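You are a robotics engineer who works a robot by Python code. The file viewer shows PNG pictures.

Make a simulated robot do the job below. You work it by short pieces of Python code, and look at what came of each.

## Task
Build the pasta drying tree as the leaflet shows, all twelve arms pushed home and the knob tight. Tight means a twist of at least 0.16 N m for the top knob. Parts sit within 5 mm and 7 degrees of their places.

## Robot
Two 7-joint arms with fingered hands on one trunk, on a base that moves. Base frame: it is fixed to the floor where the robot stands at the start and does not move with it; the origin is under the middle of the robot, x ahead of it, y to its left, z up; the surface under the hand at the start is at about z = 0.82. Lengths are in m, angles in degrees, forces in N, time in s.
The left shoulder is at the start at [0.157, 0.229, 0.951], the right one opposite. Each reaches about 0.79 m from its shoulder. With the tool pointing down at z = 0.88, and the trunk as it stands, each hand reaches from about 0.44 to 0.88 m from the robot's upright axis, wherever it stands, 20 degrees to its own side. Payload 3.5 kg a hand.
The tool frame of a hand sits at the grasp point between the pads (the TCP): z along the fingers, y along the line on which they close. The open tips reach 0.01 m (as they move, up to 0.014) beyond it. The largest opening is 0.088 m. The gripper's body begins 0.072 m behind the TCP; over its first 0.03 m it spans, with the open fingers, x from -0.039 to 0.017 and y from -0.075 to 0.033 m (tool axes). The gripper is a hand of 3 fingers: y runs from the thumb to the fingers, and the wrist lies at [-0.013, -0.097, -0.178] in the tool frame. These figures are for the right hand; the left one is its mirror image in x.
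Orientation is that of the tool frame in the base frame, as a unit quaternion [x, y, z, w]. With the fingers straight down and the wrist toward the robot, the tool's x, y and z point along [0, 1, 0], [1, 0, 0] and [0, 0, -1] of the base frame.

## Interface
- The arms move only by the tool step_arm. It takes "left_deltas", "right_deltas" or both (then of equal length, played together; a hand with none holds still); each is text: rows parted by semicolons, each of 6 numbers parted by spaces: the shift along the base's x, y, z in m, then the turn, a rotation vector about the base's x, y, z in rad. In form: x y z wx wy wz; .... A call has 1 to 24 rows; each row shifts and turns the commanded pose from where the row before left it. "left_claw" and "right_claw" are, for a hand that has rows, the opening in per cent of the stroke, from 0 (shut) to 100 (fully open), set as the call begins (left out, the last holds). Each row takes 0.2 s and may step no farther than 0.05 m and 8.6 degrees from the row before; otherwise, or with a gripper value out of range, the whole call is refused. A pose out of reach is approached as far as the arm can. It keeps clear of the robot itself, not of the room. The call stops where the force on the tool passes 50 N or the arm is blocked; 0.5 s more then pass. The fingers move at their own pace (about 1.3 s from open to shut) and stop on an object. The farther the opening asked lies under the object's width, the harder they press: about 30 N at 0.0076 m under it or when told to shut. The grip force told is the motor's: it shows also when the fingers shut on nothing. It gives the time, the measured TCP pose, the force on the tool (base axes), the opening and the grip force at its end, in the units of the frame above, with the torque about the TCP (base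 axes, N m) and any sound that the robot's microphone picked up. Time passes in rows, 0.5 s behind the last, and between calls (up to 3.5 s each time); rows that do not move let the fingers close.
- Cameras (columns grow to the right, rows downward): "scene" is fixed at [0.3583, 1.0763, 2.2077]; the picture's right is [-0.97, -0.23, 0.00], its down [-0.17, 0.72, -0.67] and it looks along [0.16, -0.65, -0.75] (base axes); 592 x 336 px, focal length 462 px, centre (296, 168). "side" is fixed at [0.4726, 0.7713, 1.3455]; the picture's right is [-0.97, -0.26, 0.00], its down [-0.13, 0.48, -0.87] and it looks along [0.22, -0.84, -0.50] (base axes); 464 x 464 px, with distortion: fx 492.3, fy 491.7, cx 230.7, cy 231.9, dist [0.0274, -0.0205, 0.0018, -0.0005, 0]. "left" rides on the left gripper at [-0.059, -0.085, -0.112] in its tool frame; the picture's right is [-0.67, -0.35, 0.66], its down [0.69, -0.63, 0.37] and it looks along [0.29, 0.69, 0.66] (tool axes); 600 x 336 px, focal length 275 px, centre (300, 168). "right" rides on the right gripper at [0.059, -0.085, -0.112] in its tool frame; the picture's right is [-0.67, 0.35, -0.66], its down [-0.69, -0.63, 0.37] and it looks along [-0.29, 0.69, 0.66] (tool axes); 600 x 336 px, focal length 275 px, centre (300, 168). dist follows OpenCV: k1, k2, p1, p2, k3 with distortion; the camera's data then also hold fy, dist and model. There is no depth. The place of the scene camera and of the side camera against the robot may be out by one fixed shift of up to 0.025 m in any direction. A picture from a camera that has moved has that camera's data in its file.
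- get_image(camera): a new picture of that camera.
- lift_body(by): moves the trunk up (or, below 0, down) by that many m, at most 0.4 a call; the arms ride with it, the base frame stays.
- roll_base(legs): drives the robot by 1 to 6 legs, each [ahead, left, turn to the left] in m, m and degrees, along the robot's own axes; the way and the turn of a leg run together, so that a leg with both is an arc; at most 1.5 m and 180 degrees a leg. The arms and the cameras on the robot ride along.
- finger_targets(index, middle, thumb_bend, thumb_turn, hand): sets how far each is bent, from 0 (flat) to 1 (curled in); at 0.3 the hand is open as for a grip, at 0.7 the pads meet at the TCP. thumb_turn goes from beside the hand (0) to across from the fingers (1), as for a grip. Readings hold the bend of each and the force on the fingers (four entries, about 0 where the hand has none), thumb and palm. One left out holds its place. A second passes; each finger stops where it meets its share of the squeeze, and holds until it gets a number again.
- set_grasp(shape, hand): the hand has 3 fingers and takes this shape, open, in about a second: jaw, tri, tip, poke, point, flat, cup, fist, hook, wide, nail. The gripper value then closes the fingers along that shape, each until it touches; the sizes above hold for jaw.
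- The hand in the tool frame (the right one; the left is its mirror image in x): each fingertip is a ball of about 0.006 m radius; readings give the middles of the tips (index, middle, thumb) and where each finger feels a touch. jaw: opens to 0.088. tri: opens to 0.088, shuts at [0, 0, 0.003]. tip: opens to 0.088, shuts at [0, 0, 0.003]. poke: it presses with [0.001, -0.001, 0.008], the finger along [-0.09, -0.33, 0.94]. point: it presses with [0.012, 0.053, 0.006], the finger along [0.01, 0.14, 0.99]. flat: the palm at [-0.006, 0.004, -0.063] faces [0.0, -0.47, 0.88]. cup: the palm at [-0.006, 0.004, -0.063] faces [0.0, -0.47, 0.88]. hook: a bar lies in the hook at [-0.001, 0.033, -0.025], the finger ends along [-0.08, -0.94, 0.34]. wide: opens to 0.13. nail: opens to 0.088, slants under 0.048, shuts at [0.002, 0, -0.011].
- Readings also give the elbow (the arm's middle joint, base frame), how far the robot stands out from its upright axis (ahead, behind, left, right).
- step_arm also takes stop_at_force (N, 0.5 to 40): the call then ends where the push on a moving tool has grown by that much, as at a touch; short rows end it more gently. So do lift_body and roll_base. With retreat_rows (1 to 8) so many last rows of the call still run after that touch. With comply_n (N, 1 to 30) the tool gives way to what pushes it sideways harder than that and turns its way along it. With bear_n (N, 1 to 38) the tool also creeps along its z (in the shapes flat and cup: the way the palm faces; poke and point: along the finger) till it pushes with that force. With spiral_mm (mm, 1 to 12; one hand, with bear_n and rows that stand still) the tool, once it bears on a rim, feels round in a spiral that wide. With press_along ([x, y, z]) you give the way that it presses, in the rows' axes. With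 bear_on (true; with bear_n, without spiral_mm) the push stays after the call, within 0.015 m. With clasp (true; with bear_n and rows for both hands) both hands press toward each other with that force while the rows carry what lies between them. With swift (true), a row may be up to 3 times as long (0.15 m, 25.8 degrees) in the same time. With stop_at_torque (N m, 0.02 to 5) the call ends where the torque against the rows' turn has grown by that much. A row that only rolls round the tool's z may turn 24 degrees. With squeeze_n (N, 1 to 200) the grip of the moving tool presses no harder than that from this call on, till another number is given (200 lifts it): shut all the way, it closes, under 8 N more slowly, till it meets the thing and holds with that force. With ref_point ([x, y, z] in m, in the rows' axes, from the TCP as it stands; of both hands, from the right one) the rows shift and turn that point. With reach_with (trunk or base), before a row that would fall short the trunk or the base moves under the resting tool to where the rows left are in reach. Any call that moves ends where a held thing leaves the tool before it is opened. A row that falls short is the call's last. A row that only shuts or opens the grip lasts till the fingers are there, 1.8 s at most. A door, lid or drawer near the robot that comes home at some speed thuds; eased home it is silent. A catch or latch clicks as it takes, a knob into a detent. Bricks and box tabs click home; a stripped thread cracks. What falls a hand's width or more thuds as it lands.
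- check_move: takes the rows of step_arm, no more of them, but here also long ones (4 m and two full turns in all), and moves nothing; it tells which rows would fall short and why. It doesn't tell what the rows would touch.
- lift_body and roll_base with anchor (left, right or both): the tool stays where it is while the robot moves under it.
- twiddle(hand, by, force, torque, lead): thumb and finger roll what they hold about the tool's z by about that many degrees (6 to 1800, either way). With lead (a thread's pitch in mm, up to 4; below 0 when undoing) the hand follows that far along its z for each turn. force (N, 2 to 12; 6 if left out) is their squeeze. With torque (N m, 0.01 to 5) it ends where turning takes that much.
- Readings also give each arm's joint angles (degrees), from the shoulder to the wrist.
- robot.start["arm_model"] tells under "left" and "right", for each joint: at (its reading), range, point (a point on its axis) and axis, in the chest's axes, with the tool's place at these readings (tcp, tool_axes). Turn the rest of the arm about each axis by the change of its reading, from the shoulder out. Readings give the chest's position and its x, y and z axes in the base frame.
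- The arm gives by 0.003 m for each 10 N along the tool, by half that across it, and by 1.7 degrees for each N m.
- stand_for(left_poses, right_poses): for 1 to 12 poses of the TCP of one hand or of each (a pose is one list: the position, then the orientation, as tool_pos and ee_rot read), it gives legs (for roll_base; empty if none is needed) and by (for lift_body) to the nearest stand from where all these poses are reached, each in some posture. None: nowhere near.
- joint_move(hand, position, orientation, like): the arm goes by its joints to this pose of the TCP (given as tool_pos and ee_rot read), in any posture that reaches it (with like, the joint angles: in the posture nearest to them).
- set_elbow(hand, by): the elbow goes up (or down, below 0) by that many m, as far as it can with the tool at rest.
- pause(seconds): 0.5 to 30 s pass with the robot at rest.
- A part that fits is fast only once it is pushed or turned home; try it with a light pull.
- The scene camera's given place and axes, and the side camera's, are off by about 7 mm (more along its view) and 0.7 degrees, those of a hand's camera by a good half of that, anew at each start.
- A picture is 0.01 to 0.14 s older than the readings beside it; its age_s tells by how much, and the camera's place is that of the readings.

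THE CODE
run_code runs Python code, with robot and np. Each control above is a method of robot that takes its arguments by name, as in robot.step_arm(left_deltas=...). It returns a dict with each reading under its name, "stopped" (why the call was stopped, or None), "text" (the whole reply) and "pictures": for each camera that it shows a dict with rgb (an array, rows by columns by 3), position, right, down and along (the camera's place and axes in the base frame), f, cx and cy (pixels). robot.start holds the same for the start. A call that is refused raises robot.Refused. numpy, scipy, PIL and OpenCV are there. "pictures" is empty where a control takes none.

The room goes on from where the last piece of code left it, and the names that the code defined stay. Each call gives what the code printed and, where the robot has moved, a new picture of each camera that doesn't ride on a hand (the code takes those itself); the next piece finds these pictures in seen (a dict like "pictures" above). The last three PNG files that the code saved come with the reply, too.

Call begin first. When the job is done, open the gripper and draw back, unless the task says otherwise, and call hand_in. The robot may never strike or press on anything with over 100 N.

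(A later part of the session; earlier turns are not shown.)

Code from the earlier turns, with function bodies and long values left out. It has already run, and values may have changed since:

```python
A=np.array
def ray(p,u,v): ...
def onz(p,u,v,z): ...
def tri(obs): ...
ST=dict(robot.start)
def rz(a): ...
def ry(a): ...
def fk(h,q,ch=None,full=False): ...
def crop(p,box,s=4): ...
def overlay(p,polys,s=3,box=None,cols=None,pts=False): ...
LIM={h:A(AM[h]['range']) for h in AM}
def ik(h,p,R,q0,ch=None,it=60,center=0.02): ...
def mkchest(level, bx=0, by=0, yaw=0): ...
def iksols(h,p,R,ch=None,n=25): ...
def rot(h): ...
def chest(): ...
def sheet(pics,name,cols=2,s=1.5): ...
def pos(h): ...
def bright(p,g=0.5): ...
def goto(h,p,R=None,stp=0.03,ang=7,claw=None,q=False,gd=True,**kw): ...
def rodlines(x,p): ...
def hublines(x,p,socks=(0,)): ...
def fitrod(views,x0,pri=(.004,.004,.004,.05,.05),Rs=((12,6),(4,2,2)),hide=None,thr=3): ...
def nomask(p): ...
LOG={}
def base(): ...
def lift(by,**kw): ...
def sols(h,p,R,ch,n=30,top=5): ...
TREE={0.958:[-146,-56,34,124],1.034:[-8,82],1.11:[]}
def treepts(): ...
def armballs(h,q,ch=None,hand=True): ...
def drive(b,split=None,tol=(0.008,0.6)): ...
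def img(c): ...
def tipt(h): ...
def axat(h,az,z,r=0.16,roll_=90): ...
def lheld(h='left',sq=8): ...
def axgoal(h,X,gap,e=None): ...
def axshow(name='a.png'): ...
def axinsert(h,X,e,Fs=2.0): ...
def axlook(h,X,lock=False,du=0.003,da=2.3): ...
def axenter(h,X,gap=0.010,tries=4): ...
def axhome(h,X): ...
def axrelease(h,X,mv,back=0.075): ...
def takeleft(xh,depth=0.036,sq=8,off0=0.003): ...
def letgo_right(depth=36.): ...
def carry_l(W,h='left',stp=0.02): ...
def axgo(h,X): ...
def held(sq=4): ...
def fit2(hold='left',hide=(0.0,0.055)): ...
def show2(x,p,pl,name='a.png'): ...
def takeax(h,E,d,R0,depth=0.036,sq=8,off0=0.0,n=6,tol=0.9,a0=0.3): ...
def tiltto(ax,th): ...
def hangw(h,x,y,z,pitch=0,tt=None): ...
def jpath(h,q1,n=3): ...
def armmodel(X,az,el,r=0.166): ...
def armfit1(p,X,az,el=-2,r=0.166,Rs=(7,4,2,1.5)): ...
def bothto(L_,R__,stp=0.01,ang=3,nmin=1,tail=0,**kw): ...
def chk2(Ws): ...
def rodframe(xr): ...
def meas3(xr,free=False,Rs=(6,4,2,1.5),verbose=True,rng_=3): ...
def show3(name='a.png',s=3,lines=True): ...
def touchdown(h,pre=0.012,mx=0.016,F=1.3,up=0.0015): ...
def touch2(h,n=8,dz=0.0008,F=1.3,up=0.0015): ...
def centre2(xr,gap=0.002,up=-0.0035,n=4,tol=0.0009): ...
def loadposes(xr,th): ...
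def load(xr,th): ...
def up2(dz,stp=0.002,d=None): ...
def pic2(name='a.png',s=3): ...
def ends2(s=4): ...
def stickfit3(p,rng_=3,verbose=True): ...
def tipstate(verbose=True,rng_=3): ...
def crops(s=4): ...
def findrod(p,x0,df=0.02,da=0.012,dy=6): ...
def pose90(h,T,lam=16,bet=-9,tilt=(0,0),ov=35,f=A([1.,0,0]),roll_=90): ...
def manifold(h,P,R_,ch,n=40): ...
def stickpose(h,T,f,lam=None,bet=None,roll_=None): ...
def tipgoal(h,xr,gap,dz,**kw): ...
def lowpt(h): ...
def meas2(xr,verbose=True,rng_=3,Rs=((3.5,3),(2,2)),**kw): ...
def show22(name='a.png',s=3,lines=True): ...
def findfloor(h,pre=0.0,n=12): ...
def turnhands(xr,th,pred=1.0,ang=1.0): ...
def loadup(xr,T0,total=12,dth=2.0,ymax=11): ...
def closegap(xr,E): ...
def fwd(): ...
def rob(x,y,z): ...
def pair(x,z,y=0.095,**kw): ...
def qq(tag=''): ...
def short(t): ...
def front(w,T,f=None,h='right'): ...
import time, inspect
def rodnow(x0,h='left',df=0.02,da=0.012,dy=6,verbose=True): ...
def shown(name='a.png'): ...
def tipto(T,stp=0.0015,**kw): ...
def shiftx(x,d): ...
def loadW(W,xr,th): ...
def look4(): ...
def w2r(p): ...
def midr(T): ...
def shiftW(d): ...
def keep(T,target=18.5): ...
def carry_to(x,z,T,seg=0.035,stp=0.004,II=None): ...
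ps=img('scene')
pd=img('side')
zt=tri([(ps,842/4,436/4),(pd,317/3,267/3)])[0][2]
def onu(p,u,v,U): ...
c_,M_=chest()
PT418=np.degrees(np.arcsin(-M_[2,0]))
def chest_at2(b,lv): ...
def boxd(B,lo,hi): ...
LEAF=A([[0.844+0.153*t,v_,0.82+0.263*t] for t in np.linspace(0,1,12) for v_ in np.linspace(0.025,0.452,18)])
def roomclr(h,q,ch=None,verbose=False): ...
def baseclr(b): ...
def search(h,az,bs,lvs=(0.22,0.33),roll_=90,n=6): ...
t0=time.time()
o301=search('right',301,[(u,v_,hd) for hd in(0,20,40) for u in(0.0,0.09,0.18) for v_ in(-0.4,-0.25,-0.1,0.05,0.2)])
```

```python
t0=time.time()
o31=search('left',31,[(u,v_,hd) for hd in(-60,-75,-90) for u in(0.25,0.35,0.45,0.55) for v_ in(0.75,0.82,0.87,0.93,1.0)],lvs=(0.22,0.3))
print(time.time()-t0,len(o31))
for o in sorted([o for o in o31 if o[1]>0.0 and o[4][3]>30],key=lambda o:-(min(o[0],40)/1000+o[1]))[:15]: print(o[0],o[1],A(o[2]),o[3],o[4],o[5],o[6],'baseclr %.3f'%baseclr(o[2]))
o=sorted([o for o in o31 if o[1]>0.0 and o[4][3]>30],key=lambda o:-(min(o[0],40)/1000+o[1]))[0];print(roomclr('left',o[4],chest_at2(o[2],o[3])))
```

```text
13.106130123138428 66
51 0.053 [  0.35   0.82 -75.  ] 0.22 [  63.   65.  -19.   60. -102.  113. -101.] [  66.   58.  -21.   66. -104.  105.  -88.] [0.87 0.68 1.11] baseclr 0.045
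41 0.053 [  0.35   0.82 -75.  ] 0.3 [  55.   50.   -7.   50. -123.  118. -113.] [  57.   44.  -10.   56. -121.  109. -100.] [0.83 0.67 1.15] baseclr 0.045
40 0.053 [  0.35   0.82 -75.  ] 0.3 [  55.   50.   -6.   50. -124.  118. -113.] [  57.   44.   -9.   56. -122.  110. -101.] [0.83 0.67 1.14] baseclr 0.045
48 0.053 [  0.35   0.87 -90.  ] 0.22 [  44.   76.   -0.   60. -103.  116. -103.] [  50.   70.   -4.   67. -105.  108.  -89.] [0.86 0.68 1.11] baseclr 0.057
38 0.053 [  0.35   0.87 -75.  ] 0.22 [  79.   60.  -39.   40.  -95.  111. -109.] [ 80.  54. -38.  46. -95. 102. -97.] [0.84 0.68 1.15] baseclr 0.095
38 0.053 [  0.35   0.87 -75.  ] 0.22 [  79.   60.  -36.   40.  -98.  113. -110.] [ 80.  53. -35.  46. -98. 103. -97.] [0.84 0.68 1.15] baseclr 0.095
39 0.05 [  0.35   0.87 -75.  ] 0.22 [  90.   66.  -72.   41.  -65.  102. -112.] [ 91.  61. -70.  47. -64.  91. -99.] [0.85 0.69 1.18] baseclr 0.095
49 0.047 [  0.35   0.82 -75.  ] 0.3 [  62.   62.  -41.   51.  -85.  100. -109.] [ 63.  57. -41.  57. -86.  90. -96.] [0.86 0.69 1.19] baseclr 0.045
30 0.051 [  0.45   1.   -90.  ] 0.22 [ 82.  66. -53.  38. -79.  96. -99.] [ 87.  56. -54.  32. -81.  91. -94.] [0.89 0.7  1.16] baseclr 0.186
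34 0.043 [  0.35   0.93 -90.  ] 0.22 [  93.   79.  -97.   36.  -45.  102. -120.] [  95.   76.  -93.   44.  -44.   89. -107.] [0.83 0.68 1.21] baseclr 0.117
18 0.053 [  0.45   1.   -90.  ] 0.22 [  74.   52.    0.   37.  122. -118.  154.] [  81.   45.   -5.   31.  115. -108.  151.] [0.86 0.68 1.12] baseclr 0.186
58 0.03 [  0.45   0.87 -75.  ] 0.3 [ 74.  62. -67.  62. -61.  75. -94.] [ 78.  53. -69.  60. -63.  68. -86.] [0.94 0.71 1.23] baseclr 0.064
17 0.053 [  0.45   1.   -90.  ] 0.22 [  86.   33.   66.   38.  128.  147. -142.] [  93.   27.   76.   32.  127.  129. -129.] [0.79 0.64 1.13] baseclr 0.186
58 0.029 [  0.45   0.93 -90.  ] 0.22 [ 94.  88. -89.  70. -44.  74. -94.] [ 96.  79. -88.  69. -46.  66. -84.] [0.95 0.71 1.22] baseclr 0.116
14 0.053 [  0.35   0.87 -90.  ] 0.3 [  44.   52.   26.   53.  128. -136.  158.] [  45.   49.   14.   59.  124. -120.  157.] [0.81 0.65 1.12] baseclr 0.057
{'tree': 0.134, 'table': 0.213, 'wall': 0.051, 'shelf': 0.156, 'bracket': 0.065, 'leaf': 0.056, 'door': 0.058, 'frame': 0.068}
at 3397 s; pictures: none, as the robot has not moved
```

```python
up2(0.04,stp=0.008)
bothto(*[(pos(h)+A([0,s*0.05,0]),rot(h)) for h,s in(('left',1),('right',-1))],stp=0.01)
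drive((-0.33,-0.15,0));lift(-0.198);T=tipstate();qq()
B301=(0.09,-0.1,40);B31=(0.36,0.87,-80)
for h,az,b in(('right',301,B301),('left',31,B31)):
    print(h,baseclr(b));ch=chest_at2(b,0.22);w=axat(h,az,1.111,0.19)
    for q in sols(h,*w,ch,n=60,top=7): print('       ',roomclr(h,q,ch))
```

```text
base [-0.331 -0.144 -0.8  ]  []
base [-0.331 -0.154  0.2  ]  []
trunk [-0.22, 0.235] [-0.312 -0.154  1.143]  []
  tilts [-2.8  1.4] [2.5 1.3] span 301.4 yaw 0.9 roll -0.1 mid [ 0.237  -0.1511  0.7348] ff [7.6, 5.6, 8.0] [6.7, 8.4, 8.4] []
 [  43    6   -6   93   55 -154  148] [  45   12   -8   90   62 -152  150] elbows [0.26 0.24 0.9 ] trunk [-0.22, 0.235]
right 0.0675549997750381
   50 [  94.   72.  -85.   52.  -53.   99. -116.] [ 0.6  -0.26  1.2 ]
   50 [  83.   70.  -61.   52.  -71.  105. -111.] [ 0.6  -0.26  1.17]
   46 [  72.   61.  -28.   51. -102.  118. -111.] [ 0.6  -0.25  1.13]
   35 [  69.   55.  -11.   51. -124.  129. -115.] [ 0.6  -0.23  1.1 ]
   13 [  69.   55.  -11.   51.  150. -129.  159.] [ 0.6  -0.23  1.1 ]
   13 [ 115.   29.  133.   52.  -18. -151.  118.] [ 0.55 -0.08  1.24]
   12 [ 116.   67. -135.   52. -139.  -97.  108.] [ 0.58 -0.23  1.26]
        {'tree': 0.13, 'table': 0.216, 'wall': 0.165, 'shelf': 0.153, 'bracket': 0.482, 'leaf': 0.147, 'door': 0.659, 'frame': 0.585}
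        {'tree': 0.13, 'table': 0.216, 'wall': 0.165, 'shelf': 0.153, 'bracket': 0.482, 'leaf': 0.147, 'door': 0.659, 'frame': 0.585}
        {'tree': 0.13, 'table': 0.216, 'wall': 0.165, 'shelf': 0.153, 'bracket': 0.482, 'leaf': 0.147, 'door': 0.659, 'frame': 0.585}
        {'tree': 0.13, 'table': 0.193, 'wall': 0.165, 'shelf': 0.153, 'bracket': 0.482, 'leaf': 0.147, 'door': 0.659, 'frame': 0.585}
        {'tree': 0.13, 'table': 0.193, 'wall': 0.165, 'shelf': 0.153, 'bracket': 0.482, 'leaf': 0.147, 'door': 0.659, 'frame': 0.585}
        {'tree': 0.13, 'table': 0.216, 'wall': 0.165, 'shelf': 0.153, 'bracket': 0.482, 'leaf': 0.147, 'door': 0.659, 'frame': 0.585}
        {'tree': 0.13, 'table': 0.216, 'wall': 0.165, 'shelf': 0.151, 'bracket': 0.482, 'leaf': 0.147, 'door': 0.659, 'frame': 0.585}
left 0.08024881231122183
   53 [  96.   78.  -93.   55.  -45.   89. -109.] [0.87 0.69 1.22]
   53 [  76.   74.  -51.   55.  -74.   98. -101.] [0.87 0.69 1.16]
   52 [  67.   66.  -24.   54. -100.  110. -101.] [0.86 0.68 1.12]
   43 [  64.   59.   -7.   54. -121.  121. -104.] [0.85 0.66 1.1 ]
   26 [ 110.   75. -121.   55.  -26.   87. -117.] [0.85 0.68 1.25]
   19 [ 113.   31.  128.   54.  -17. -144.  118.] [0.71 0.56 1.24]
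   15 [ 115.   73. -132.   54. -147.  -87.  110.] [0.84 0.68 1.26]
        {'tree': 0.13, 'table': 0.216, 'wall': 0.061, 'shelf': 0.143, 'bracket': 0.038, 'leaf': 0.066, 'door': 0.092, 'frame': 0.074}
        {'tree': 0.13, 'table': 0.216, 'wall': 0.061, 'shelf': 0.152, 'bracket': 0.055, 'leaf': 0.066, 'door': 0.066, 'frame': 0.071}
        {'tree': 0.13, 'table': 0.216, 'wall': 0.061, 'shelf': 0.152, 'bracket': 0.061, 'leaf': 0.066, 'door': 0.065, 'frame': 0.076}
        {'tree': 0.13, 'table': 0.215, 'wall': 0.061, 'shelf': 0.152, 'bracket': 0.065, 'leaf': 0.066, 'door': 0.078, 'frame': 0.084}
        {'tree': 0.13, 'table': 0.216, 'wall': 0.061, 'shelf': 0.126, 'bracket': 0.024, 'leaf': 0.066, 'door': 0.116, 'frame': 0.081}
        {'tree': 0.13, 'table': 0.216, 'wall': 0.061, 'shelf': 0.13, 'bracket': 0.043, 'leaf': 0.066, 'door': 0.194, 'frame': 0.129}
        {'tree': 0.13, 'table': 0.216, 'wall': 0.061, 'shelf': 0.119, 'bracket': 0.019, 'leaf': 0.066, 'door': 0.127, 'frame': 0.085}
at 3409 s; pictures: scene, side
```

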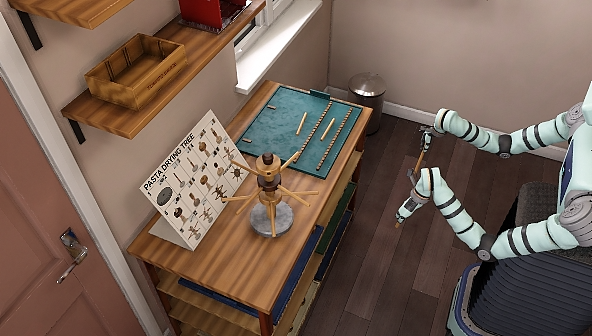

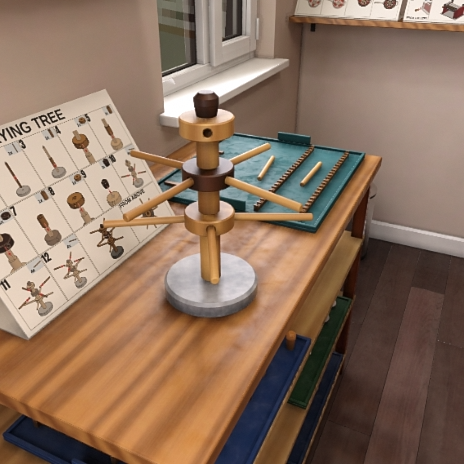

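```python
def simj(h,Q,n=8):
    q0=A(ST[h+'_joint angles'],float)
    for q1 in Q:
        for t in np.linspace(0,1,n+1)[1:]:
            q=q0+(A(q1)-q0)*t;p_,M_,P,Z=fk(h,q,None,True);print(q.round().astype(int),'tcp',w2r(p_).round(2),'tip',w2r(p_+M_@tipt(h)).round(2),'wrist',w2r(P[5]).round(2),'elbow',w2r(P[3]).round(2))
        q0=A(q1,float)
QL31=ik('left',*axat('left',31,1.125,0.21),[67,66,-24,54,-100,110,-101],chest_at2(B31,0.22),center=0)[0]
QR301=ik('right',*axat('right',301,1.125,0.21),[76,66,-42,52,-88,110,-111],chest_at2(B301,0.22),center=0)[0]
print(QL31.round(),QR301.round())
simj('left',[QL31],12);print();simj('right',[QR301],12)
```

```text
[  69.   68.  -25.   51. -100.  114. -104.] [  79.   67.  -44.   47.  -89.  116. -115.]
[  45   11   -7   90   42 -132  127] tcp [0.59 0.2  0.86] tip [0.62 0.17 0.75] wrist [0.51 0.17 1.05] elbow [0.27 0.26 0.92]
[  47   17   -9   86   29 -109  106] tcp [0.64 0.23 0.89] tip [0.68 0.2  0.78] wrist [0.53 0.19 1.05] elbow [0.28 0.29 0.93]
[ 49  22 -11  83  16 -87  85] tcp [0.69 0.26 0.93] tip [0.75 0.25 0.83] wrist [0.54 0.22 1.05] elbow [0.29 0.31 0.95]
[ 52  27 -12  79   3 -65  64] tcp [0.73 0.29 0.99] tip [0.81 0.31 0.9 ] wrist [0.55 0.24 1.06] elbow [0.3  0.33 0.96]
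[ 54  32 -14  76 -10 -42  43] tcp [0.76 0.31 1.05] tip [0.86 0.35 0.99] wrist [0.56 0.27 1.07] elbow [0.3  0.35 0.98]
[ 56  37 -15  72 -23 -20  22] tcp [0.77 0.32 1.11] tip [0.88 0.37 1.09] wrist [0.57 0.31 1.09] elbow [0.3  0.37 1.  ]
[ 58  42 -17  68 -36   2   1] tcp [0.77 0.31 1.16] tip [0.88 0.35 1.18] wrist [0.58 0.34 1.11] elbow [0.3  0.39 1.03]
[ 60  47 -19  65 -48  24 -20] tcp [0.76 0.3  1.18] tip [0.87 0.31 1.23] wrist [0.58 0.38 1.13] elbow [0.3  0.41 1.05]
[ 62  53 -20  61 -61  47 -41] tcp [0.74 0.3  1.18] tip [0.83 0.26 1.24] wrist [0.57 0.42 1.15] elbow [0.3  0.43 1.07]
[ 64  58 -22  58 -74  69 -62] tcp [0.7  0.31 1.16] tip [0.79 0.24 1.2 ] wrist [0.57 0.46 1.17] elbow [0.29 0.44 1.09]
[ 67  63 -24  54 -87  91 -83] tcp [0.66 0.34 1.14] tip [0.73 0.24 1.16] wrist [0.55 0.5  1.2 ] elbow [0.28 0.46 1.12]
[  69   68  -25   51 -100  114 -104] tcp [0.61 0.38 1.13] tip [0.66 0.27 1.13] wrist [0.53 0.54 1.23] elbow [0.27 0.47 1.14]

[  48   16  -11   87   50 -129  128] tcp [ 0.6  -0.19  0.86] tip [ 0.62 -0.16  0.75] wrist [ 0.52 -0.17  1.05] elbow [ 0.28 -0.28  0.93]
[  50   21  -14   83   37 -107  106] tcp [ 0.65 -0.21  0.89] tip [ 0.68 -0.18  0.78] wrist [ 0.54 -0.19  1.05] elbow [ 0.29 -0.3   0.95]
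[ 53  25 -17  79  25 -85  84] tcp [ 0.7  -0.23  0.93] tip [ 0.75 -0.22  0.82] wrist [ 0.55 -0.2   1.06] elbow [ 0.3  -0.32  0.97]
[ 56  30 -20  76  12 -62  62] tcp [ 0.75 -0.25  0.98] tip [ 0.82 -0.26  0.89] wrist [ 0.56 -0.22  1.07] elbow [ 0.31 -0.33  0.99]
[ 59  35 -23  72  -1 -40  40] tcp [ 0.78 -0.26  1.05] tip [ 0.87 -0.29  0.98] wrist [ 0.58 -0.25  1.08] elbow [ 0.32 -0.35  1.01]
[ 62  39 -26  69 -13 -18  18] tcp [ 0.79 -0.26  1.11] tip [ 0.9  -0.3   1.08] wrist [ 0.59 -0.27  1.1 ] elbow [ 0.32 -0.37  1.03]
[ 64  44 -29  65 -26   5  -5] tcp [ 0.78 -0.25  1.15] tip [ 0.9  -0.27  1.17] wrist [ 0.59 -0.31  1.11] elbow [ 0.32 -0.38  1.05]
[ 67  48 -32  62 -38  27 -27] tcp [ 0.77 -0.24  1.17] tip [ 0.87 -0.22  1.22] wrist [ 0.6  -0.34  1.13] elbow [ 0.32 -0.4   1.08]
[ 70  53 -35  58 -51  49 -49] tcp [ 0.74 -0.23  1.17] tip [ 0.83 -0.18  1.22] wrist [ 0.6  -0.38  1.15] elbow [ 0.32 -0.41  1.1 ]
[ 73  58 -38  54 -64  72 -71] tcp [ 0.7  -0.25  1.15] tip [ 0.77 -0.16  1.19] wrist [ 0.59 -0.41  1.18] elbow [ 0.31 -0.42  1.12]
[ 76  62 -41  51 -76  94 -93] tcp [ 0.66 -0.28  1.14] tip [ 0.7  -0.17  1.15] wrist [ 0.58 -0.45  1.2 ] elbow [ 0.3  -0.44  1.14]
[  79   67  -44   47  -89  116 -115] tcp [ 0.61 -0.32  1.13] tip [ 0.63 -0.21  1.13] wrist [ 0.57 -0.5   1.23] elbow [ 0.29 -0.45  1.16]
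at 3409 s; pictures: none, as the robot has not moved
```

```python
print(ST['stands out'])
drive((-0.41,-0.25,0))
jpath('right',QR301,n=6);stickfit3(img('right'),rng_=5);print(lheld('right'))
jpath('left',QL31,n=6);stickfit3(img('left'),rng_=5);print(lheld('left'));qq()
T=tipstate();sheet([LOG['ts'][h] for h in('left','right')],'a.png',cols=2,s=1.5);print(ST['stands out'])
```

```text
[0.595, 0.251, 0.305, 0.326]
base [-0.415 -0.252  0.1  ]  []
right t=3412 pos [ 0.2452 -0.4548  0.8863] ypr [-44.    0.   17.4] F [-0.7 -1.1 -0.1] T [ 0.   -0.02  0.  ] open 0.0041 grip 10.2 q [49, 19, -12, 84, 35, -107, 104] | stops so far: 1
right t=3414 pos [ 0.3403 -0.4955  0.9835] ypr [ -8.4 -36.5  -3.1] F [-0.5 -0.2  0.2] T [-0.03  0.01 -0.02] open 0.0041 grip 10.3 q [59, 37, -31, 77, 16, -64, 71] | stops so far: 1
right t=3416 pos [ 0.3819 -0.5078  1.1043] ypr [ 61.6 -34.1 -77.1] F [0.6 0.6 0.8] T [0.01 0.02 0.  ] open 0.0028 grip 9.7 q [61, 39, -26, 70, -12, -18, 17] | stops so far: 1
right t=3417 pos [ 0.3602 -0.4861  1.1711] ypr [  87.    16.1 -117.3] F [-0.1  0.4  0.1] T [ 0.   -0.01 -0.03] open 0.0027 grip 9.7 q [66, 49, -32, 63, -39, 26, -25] | stops so far: 1
right t=3418 pos [ 0.2963 -0.4967  1.1511] ypr [  90.2   63.9 -145.6] F [ 0.6  0.2 -0.4] T [0.02 0.01 0.01] open 0.0027 grip 10.5 q [73, 59, -40, 56, -61, 70, -70] | stops so far: 1
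right t=3420 pos [ 0.1998 -0.572   1.1308] ypr [ 30.6  89.3 129.6] F [-0.   0.2 -0.4] T [-0.02 -0.   -0.04] open 0.0026 grip 9.6 q [78, 68, -45, 50, -86, 114, -112] | stops so far: 1
  stick right tilt 0.1 -1.1 grip [-0.5  2.2] tip [ -0.3   0.1 117.4]
True
left t=3422 pos [ 0.2333 -0.0229  0.8849] ypr [ 50.   -1.7 -18.2] F [ 0.4 -0.8  0.5] T [ 0.02  0.04 -0.03] open 0.0022 grip 9.3 q [46, 15, -8, 87, 28, -110, 105] | stops so far: 1
left t=3423 pos [0.3255 0.0413 0.989 ] ypr [ 18.6 -39.4   0. ] F [ 0.4  0.4 -0.3] T [ 0.02  0.02 -0.04] open 0.0033 grip 8.5 q [57, 41, -33, 80, 13, -69, 84] | stops so far: 1
left t=3425 pos [0.3636 0.0703 1.1156] ypr [-54.8 -40.1  78.6] F [ 0.2 -0.6 -0.2] T [ 0.02  0.02 -0.01] open 0.0020 grip 9.1 q [56, 39, -18, 73, -24, -22, 27] | stops so far: 1
left t=3426 pos [0.3481 0.0537 1.1801] ypr [-78.9  10.5 118.8] F [-0.2 -0.9  0.7] T [ 0.01 -0.03  0.04] open 0.0028 grip 8.8 q [59, 48, -18, 66, -48, 23, -19] | stops so far: 1
left t=3428 pos [0.2949 0.0603 1.1596] ypr [-80.2  59.5 145.9] F [-0.8 -0.5 -0.8] T [ 0.   -0.01  0.01] open 0.0025 grip 9.2 q [64, 59, -22, 59, -72, 67, -61] | stops so far: 1
code25:30: UserWarning: Gimbal lock detected. Setting third angle to zero since it is not possible to uniquely determine all angles.
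  r=upd(robot.joint_move(hand=h,position=list(map(float,RT.apply(p))),orientation=list(map(float,(RT*R).as_quat())),**kw),{h:A(p,float)});brief(h,r);return r
left t=3430 pos [0.2009 0.1266 1.1279] ypr [111.3  90.    0. ] F [ 0.6  0.1 -0.2] T [ 0.01  0.05 -0.02] open 0.0021 grip 9.4 q [68, 69, -27, 51, -97, 112, -103] | stops so far: 1
  stick left tilt -1.2 -2.0 grip [-1.4  3.1] tip [ -3.8  -0.9 118.2]
True
 [  68   69  -27   52  -97  112 -104] [  78   68  -45   50  -86  114 -113] elbows [0.27 0.47 1.14] trunk [-0.22, 0.234]
  tilts [-1.2 -2. ] [-1.1 -1.5] span 474.2 yaw -4.2 roll -0.4 mid [ 0.2305 -0.2187  1.1305] ff [9.7, 5.8, 10.2] [6.6, 9.0, 8.8] []
[0.661, 0.249, 0.593, 0.553]
at 3430 s; pictures: scene, side, a.png
```

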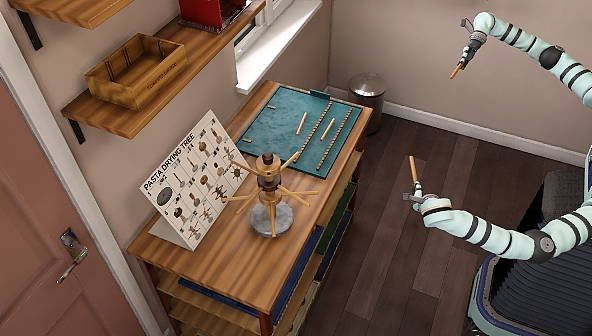

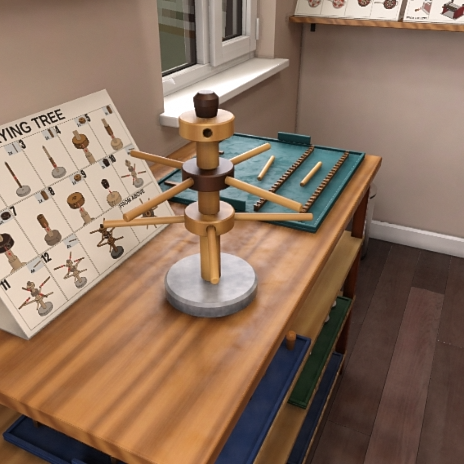

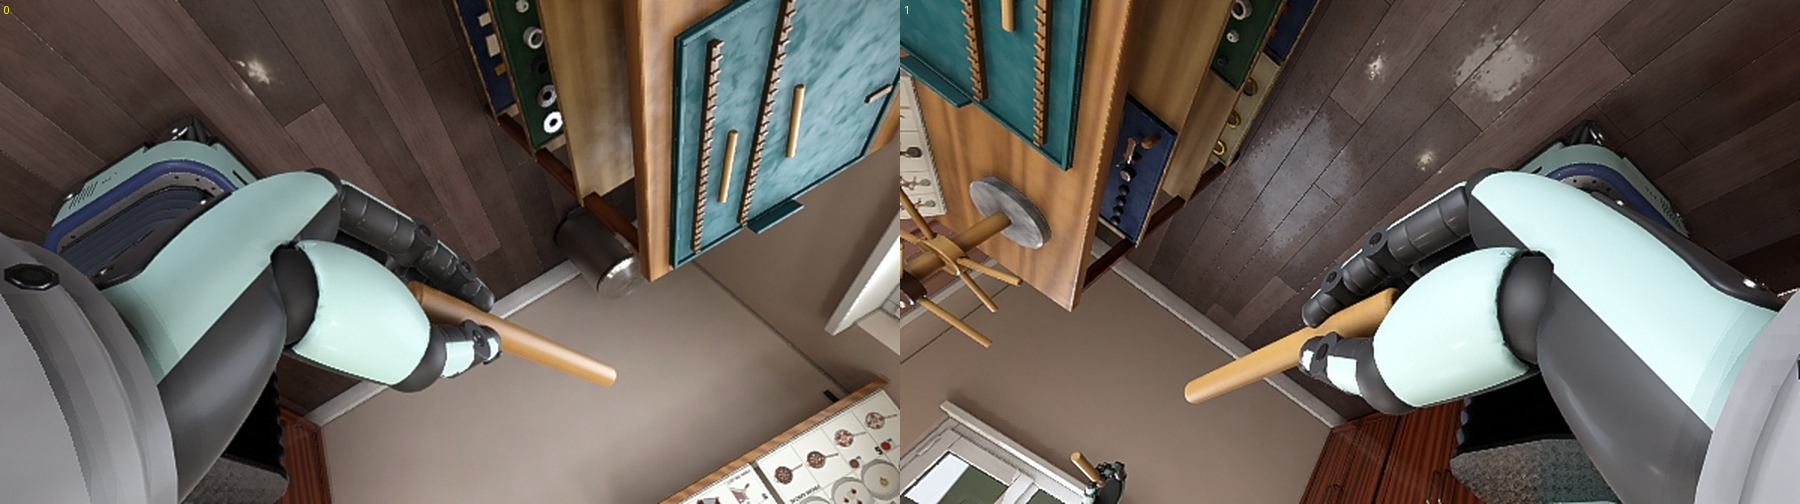

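```python
def chest_from(b):
    c,M=chest();c0=base();Q=rz(b[2]-c0[2]);return Q.apply(c-np.r_[c0[:2],0])+np.r_[b[:2],0],Q.as_matrix()@M
def stickclr(h,q,ch):
    p_,M_=fk(h,q,ch);S=A([p_+M_@(tipt(h)*t) for t in np.linspace(0,1,7)]);P,rp=treepts();return float((np.linalg.norm(S[:,None]-P[None],axis=2)-0.01-rp[None]).min())
def pathclr(bs,sticks=('left','right'),n=8):
    b0=base()
    for b1 in bs:
        best={}
        for t in np.linspace(0,1,n+1):
            b=b0+(A(b1,float)-b0)*t;ch=chest_from(b)
            for h in('left','right'):
                q=ST[h+'_joint angles'];d=roomclr(h,q,ch)
                if h in sticks: d['stick']=round(stickclr(h,q,ch),3)
                for k,v in d.items(): best[h[0]+'_'+k]=min(best.get(h[0]+'_'+k,9),v)
            best['base']=min(best.get('base',9),round(float(baseclr(b)),3))
        print(b1,{k:v for k,v in best.items() if v<0.12});b0=A(b1,float)
P301=[(-0.3,-0.25,0),(-0.3,-0.25,40),(0.07,-0.2,40),(0.09,-0.13,40),B301]
pathclr(P301)
for b in P301[:-1]: drive(b,tol=(0.012,1.0))
T=tipstate();sheet([LOG['ts'][h] for h in('left','right')],'a.png',cols=2,s=1.5)
```

```text
(-0.3, -0.25, 0) {}
(-0.3, -0.25, 40) {}
(0.07, -0.2, 40) {'r_stick': 0.088, 'base': 0.088}
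(0.09, -0.13, 40) {'r_stick': 0.066, 'base': 0.068}
(0.09, -0.1, 40) {'r_stick': 0.039, 'base': 0.068}
base [-0.291 -0.252  0.3  ]  []
base [-0.303 -0.251 39.5  ]  []
base [ 0.073 -0.19  39.8  ]  []
base [ 0.088 -0.13  39.9  ]  []
  tilts [-2.3 -2.2] [ 1.1 -0.4] span 476.7 yaw -4.0 roll -0.1 mid [0.5654 0.304  1.1296] ff [8.5, 4.7, 7.7] [5.8, 7.3, 8.3] []
at 3439 s; pictures: scene, side, a.png
```

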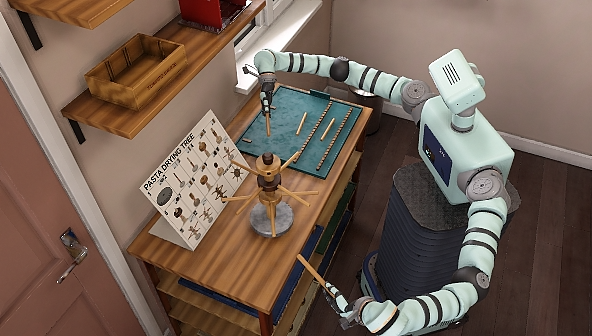

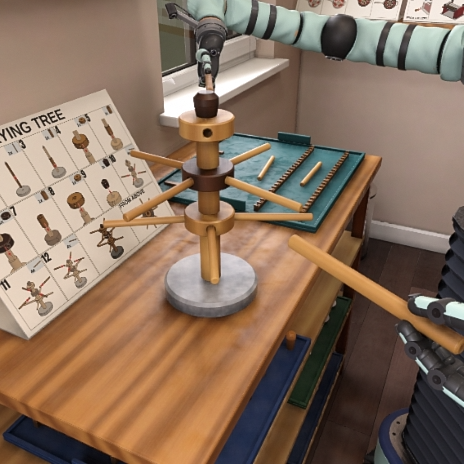

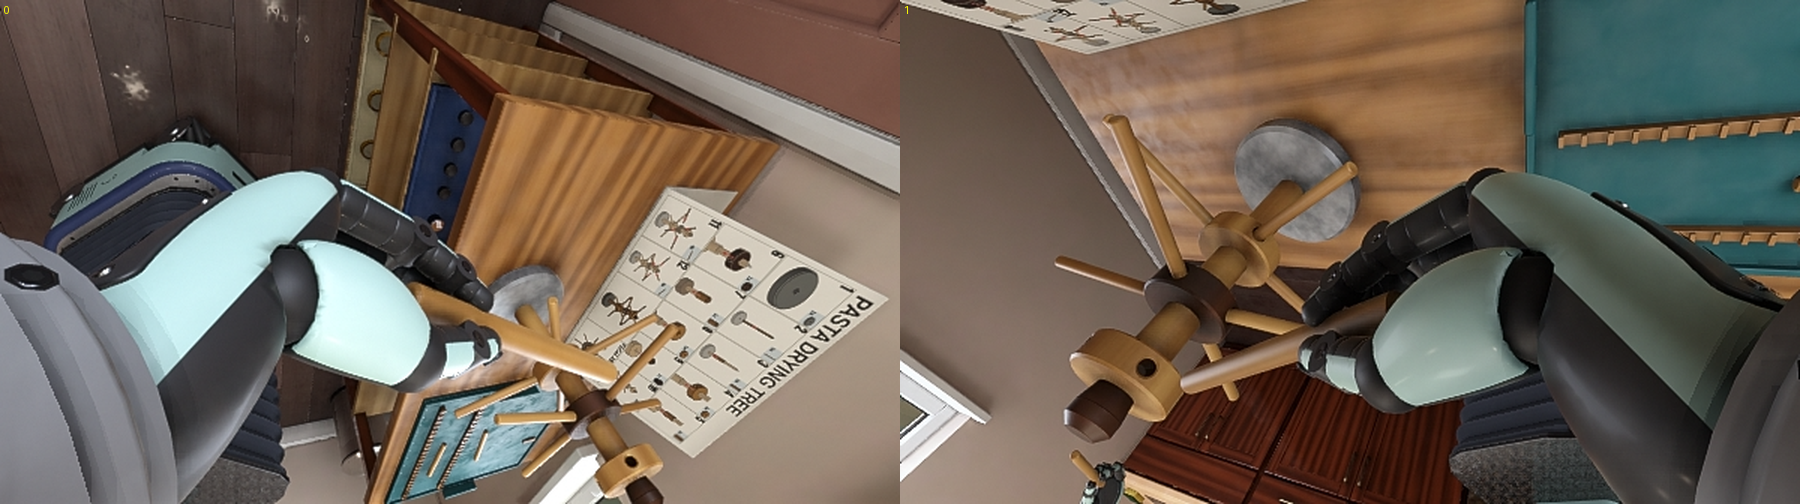

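```python
drive((0.095,-0.105,40),tol=(0.008,1.0))
X=A([0.6541,0.2212,1.1116,300.6,0,0])
X,e,dd,p=axlook('right',X,du=0.008,da=4);axshow();print(X)
goto('right',*axgoal('right',X,0.042),stp=0.008,ang=3,stop_at_force=3)
X,e,dd,p=axlook('right',X,du=0.004,da=3);axshow('b.png');print(X,roomclr('right',ST['right_joint angles']))
```

```text
base [ 0.098 -0.103 39.8  ]  []
  hub [  0.6541   0.2208   1.1113 298.9798] tip (gap,side,up) [61.3 10.2 17.9] angles [ 0.5 -0.5] tilt [ 1.2 -0.4] gy 2.1
[  0.6541   0.2208   1.1113 298.9798  -0.0013   0.005 ]
right t=3443 pos [0.7516 0.046  1.1131] ypr [-32.7  89.6  27.1] F [ 0.2  0.2 -0.8] T [ 0.01 -0.01  0.01] open 0.0027 grip 10.0 q [72, 69, -41, 59, -83, 106, -105] | stops so far: 1
   elbow [ 0.606 -0.286  1.15 ] clear 0.230
  hub [  0.6537   0.2226   1.1113 299.9254] tip (gap,side,up) [44.5 -4.3  0.5] angles [ 0.2 -0.5] tilt [-0.  -0.8] gy 2.3
[  0.6537   0.2226   1.1113 299.9254  -0.0027   0.0049] {'tree': 0.141, 'table': 0.221, 'wall': 0.172, 'shelf': 0.149, 'bracket': 0.5, 'leaf': 0.16, 'door': 0.679, 'frame': 0.604}
at 3443 s; pictures: scene, side, a.png, b.png
```

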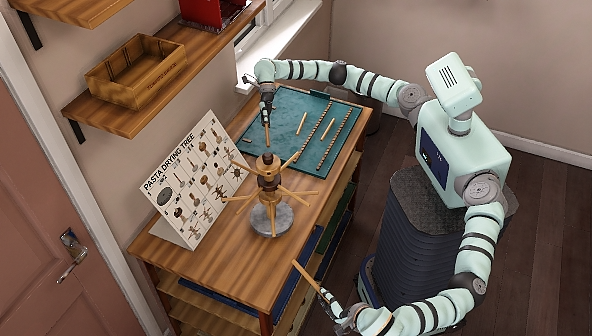

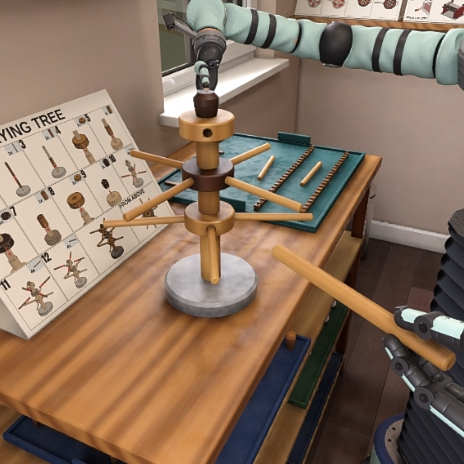

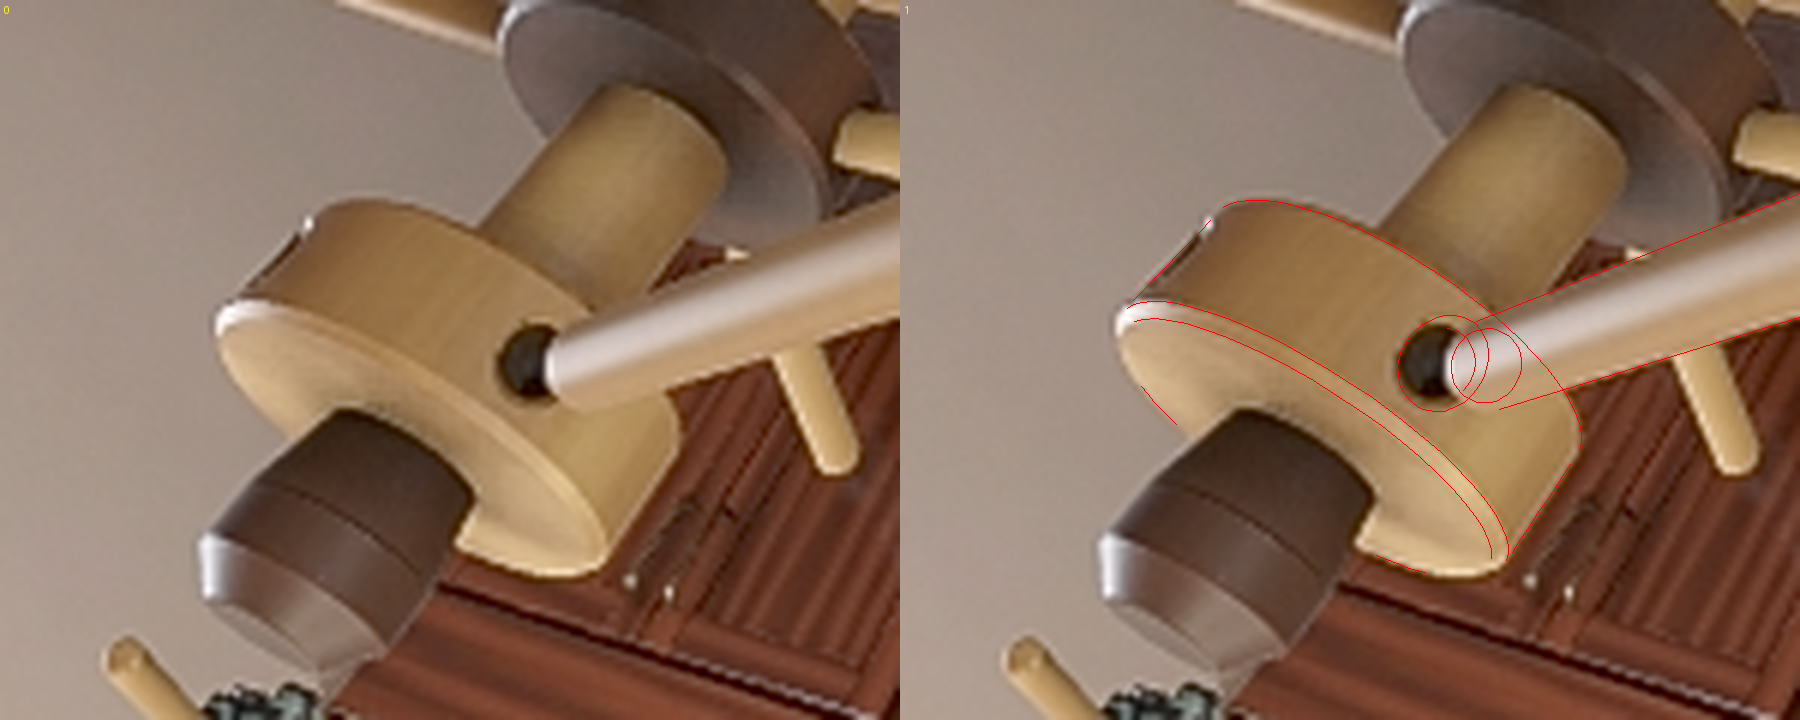

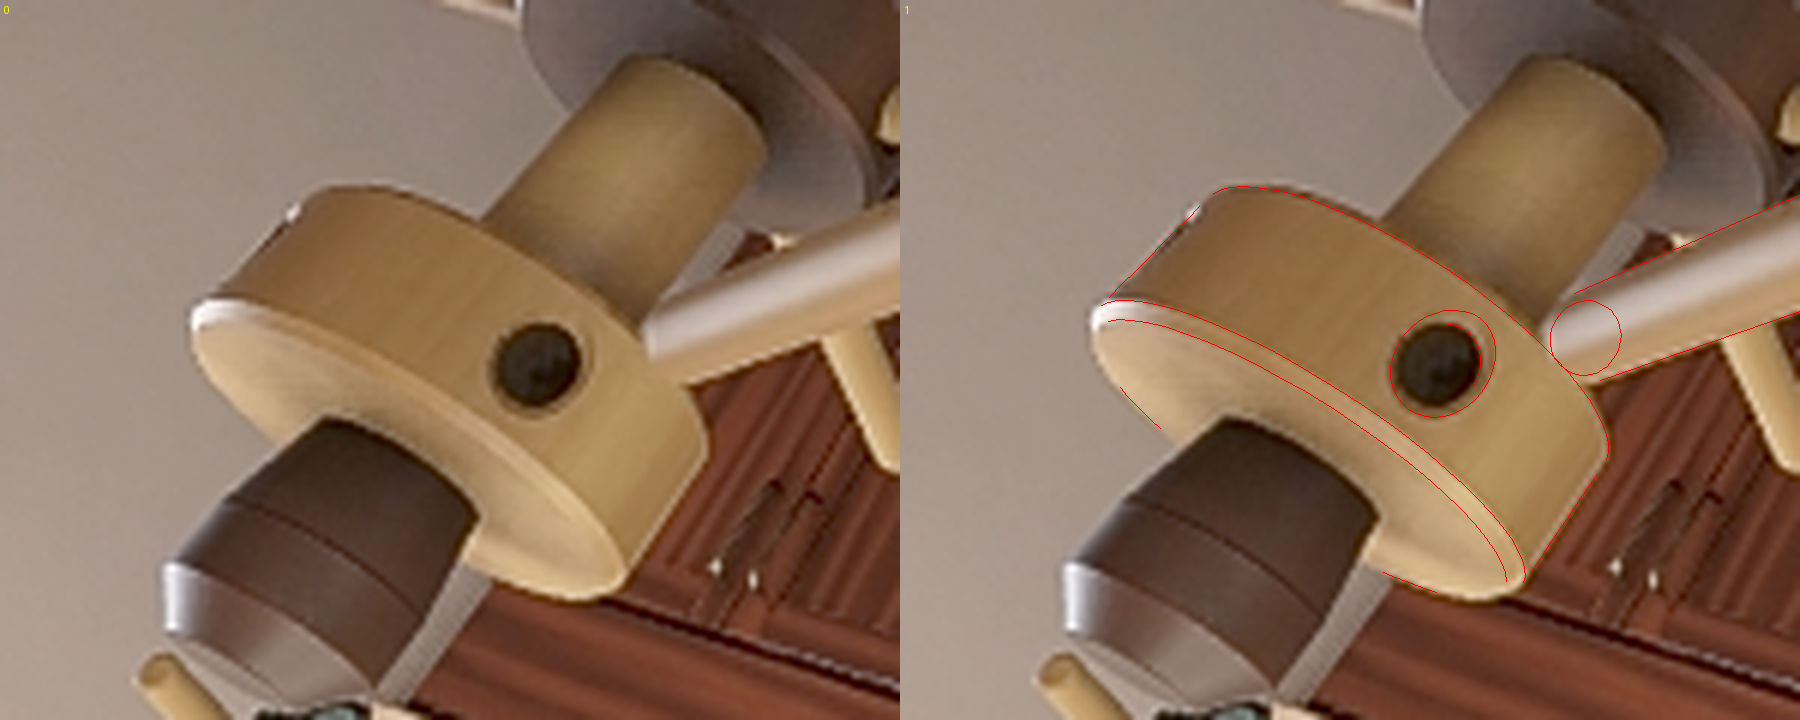

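```python
X,dep,mv=axgo('right',X)
```

```text
  hub [  0.653    0.2216   1.1112 299.7779] tip (gap,side,up) [30.2  0.8  0.6] angles [0.1 0.2] tilt [ 0.4 -0.8] gy 2.1
  hub [  0.6543   0.2217   1.1111 299.7779] tip (gap,side,up) [11.  -1.4  0. ] angles [-0.1  0.1] tilt [ 0.5 -0.9] gy 2.1
  entered: hand depth 7.9 hub gave -0.9 F [ 1.4 -0.2 -0.5]
at 3448 s; pictures: scene, side, a.png
```

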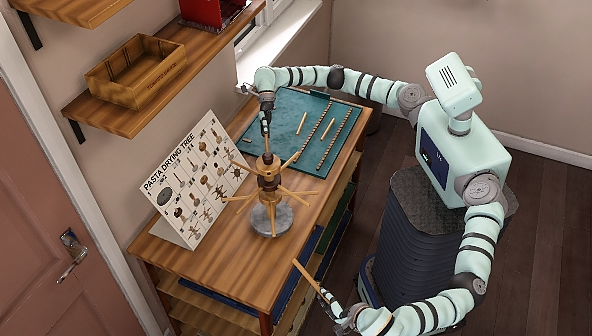

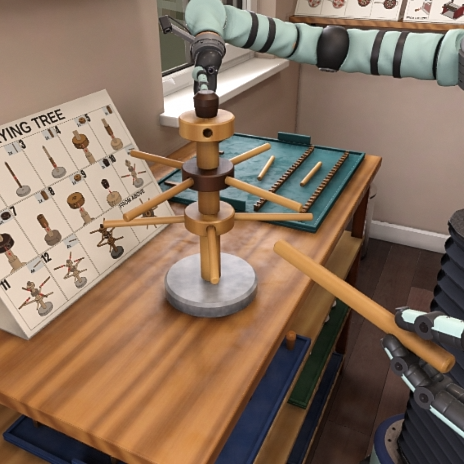

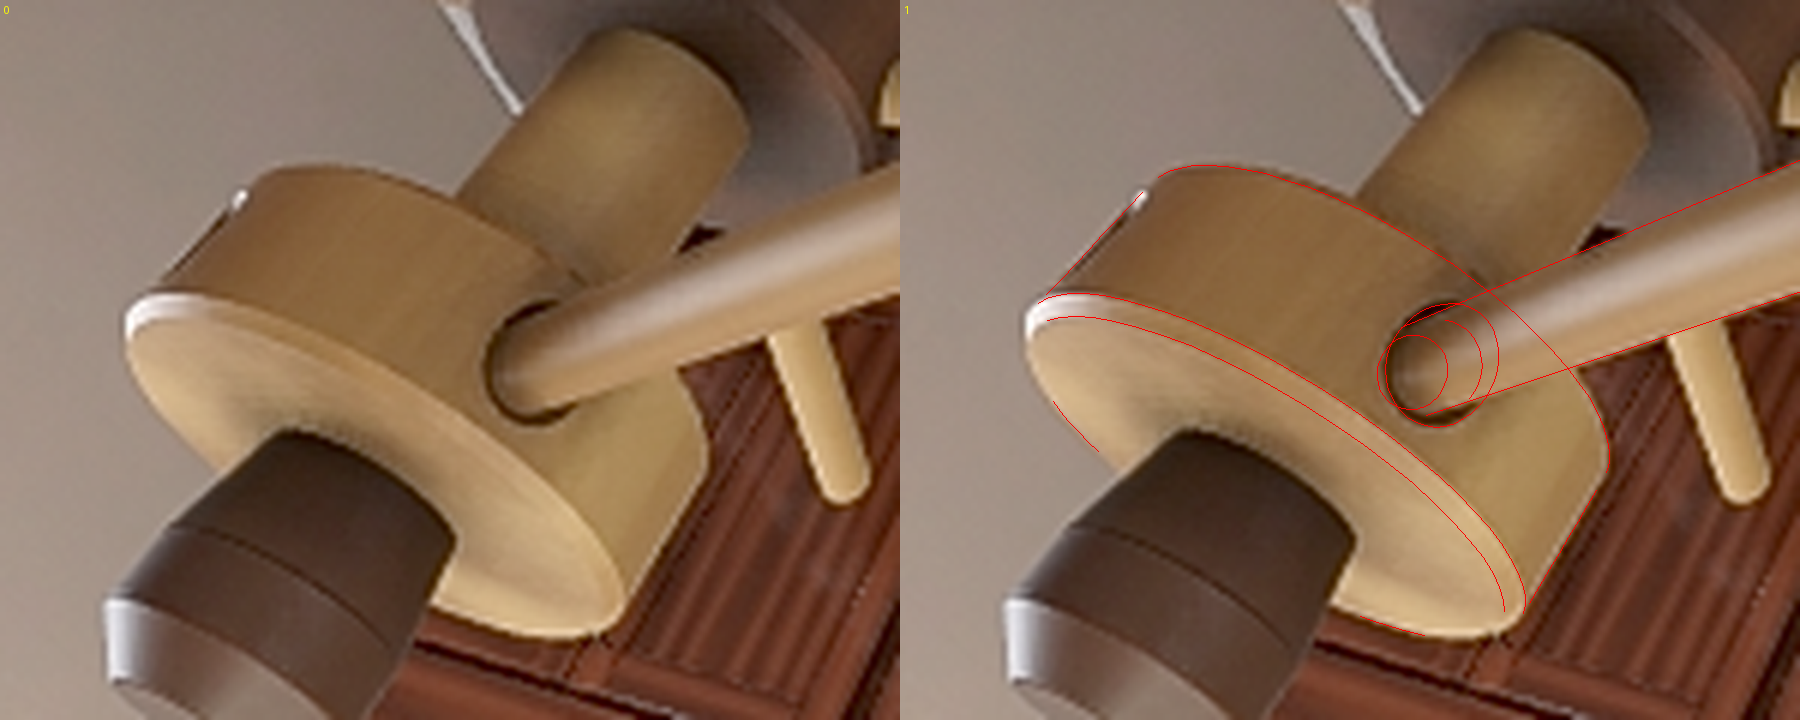

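```python
dep,mv=axhome('right',X);axshow()
```

```text
hand 16.1 hub gave -0.3 net 16.4 Fax -0.6 []
  hand 22.8 hub gave 0.2 net 22.7 Fax 0.7 []
  hand 24.9 hub gave 2.3 net 22.6 Fax 0.8 []
  hand 27.1 hub gave 4.7 net 22.5 Fax 0.6 []
at 3455 s; pictures: scene, side, a.png
```

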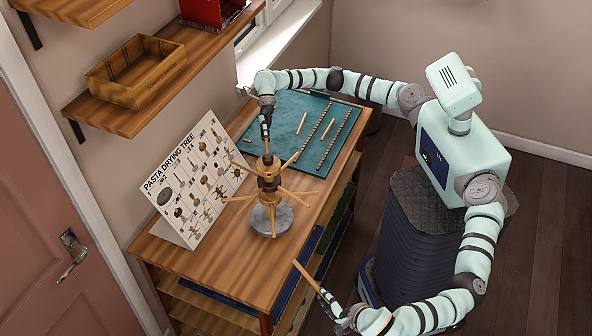

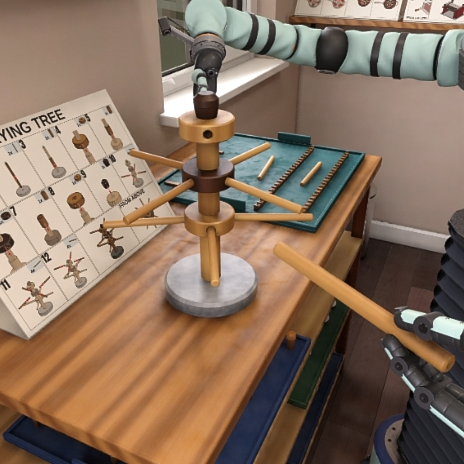

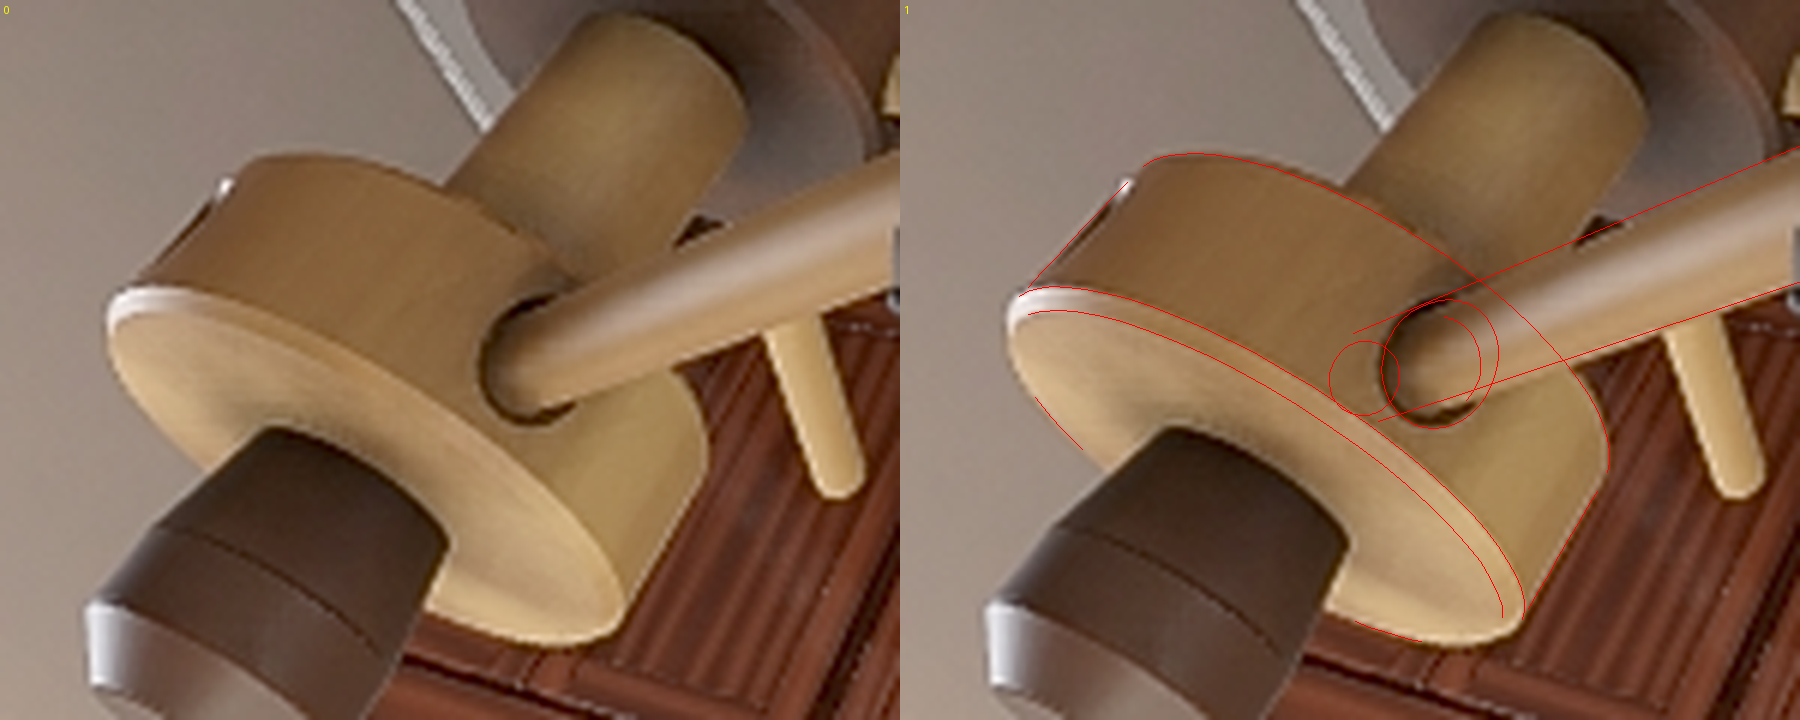

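```python
p,X2,x0=axrelease('right',X,mv);TREE[1.11].append(300)
xa=fitrod([nomask(p)],x0,pri=(.004,.004,.004,.05,.05),Rs=((4,3),(2,2)))
overlay(bright(p,0.7),hublines(X2,p)+rodlines(xa,p),3,cols=['red']).save('a.png');print(X2,xa,np.linalg.norm(xa[:2]-X2[:2]))
```

```text
[  0.6537   0.2197   1.1124 299.7779   0.0027   0.0068] [0.6913 0.1047 1.0781 1.9863 0.1529] 0.12099059831422658
at 3462 s; pictures: scene, side, a.png
```

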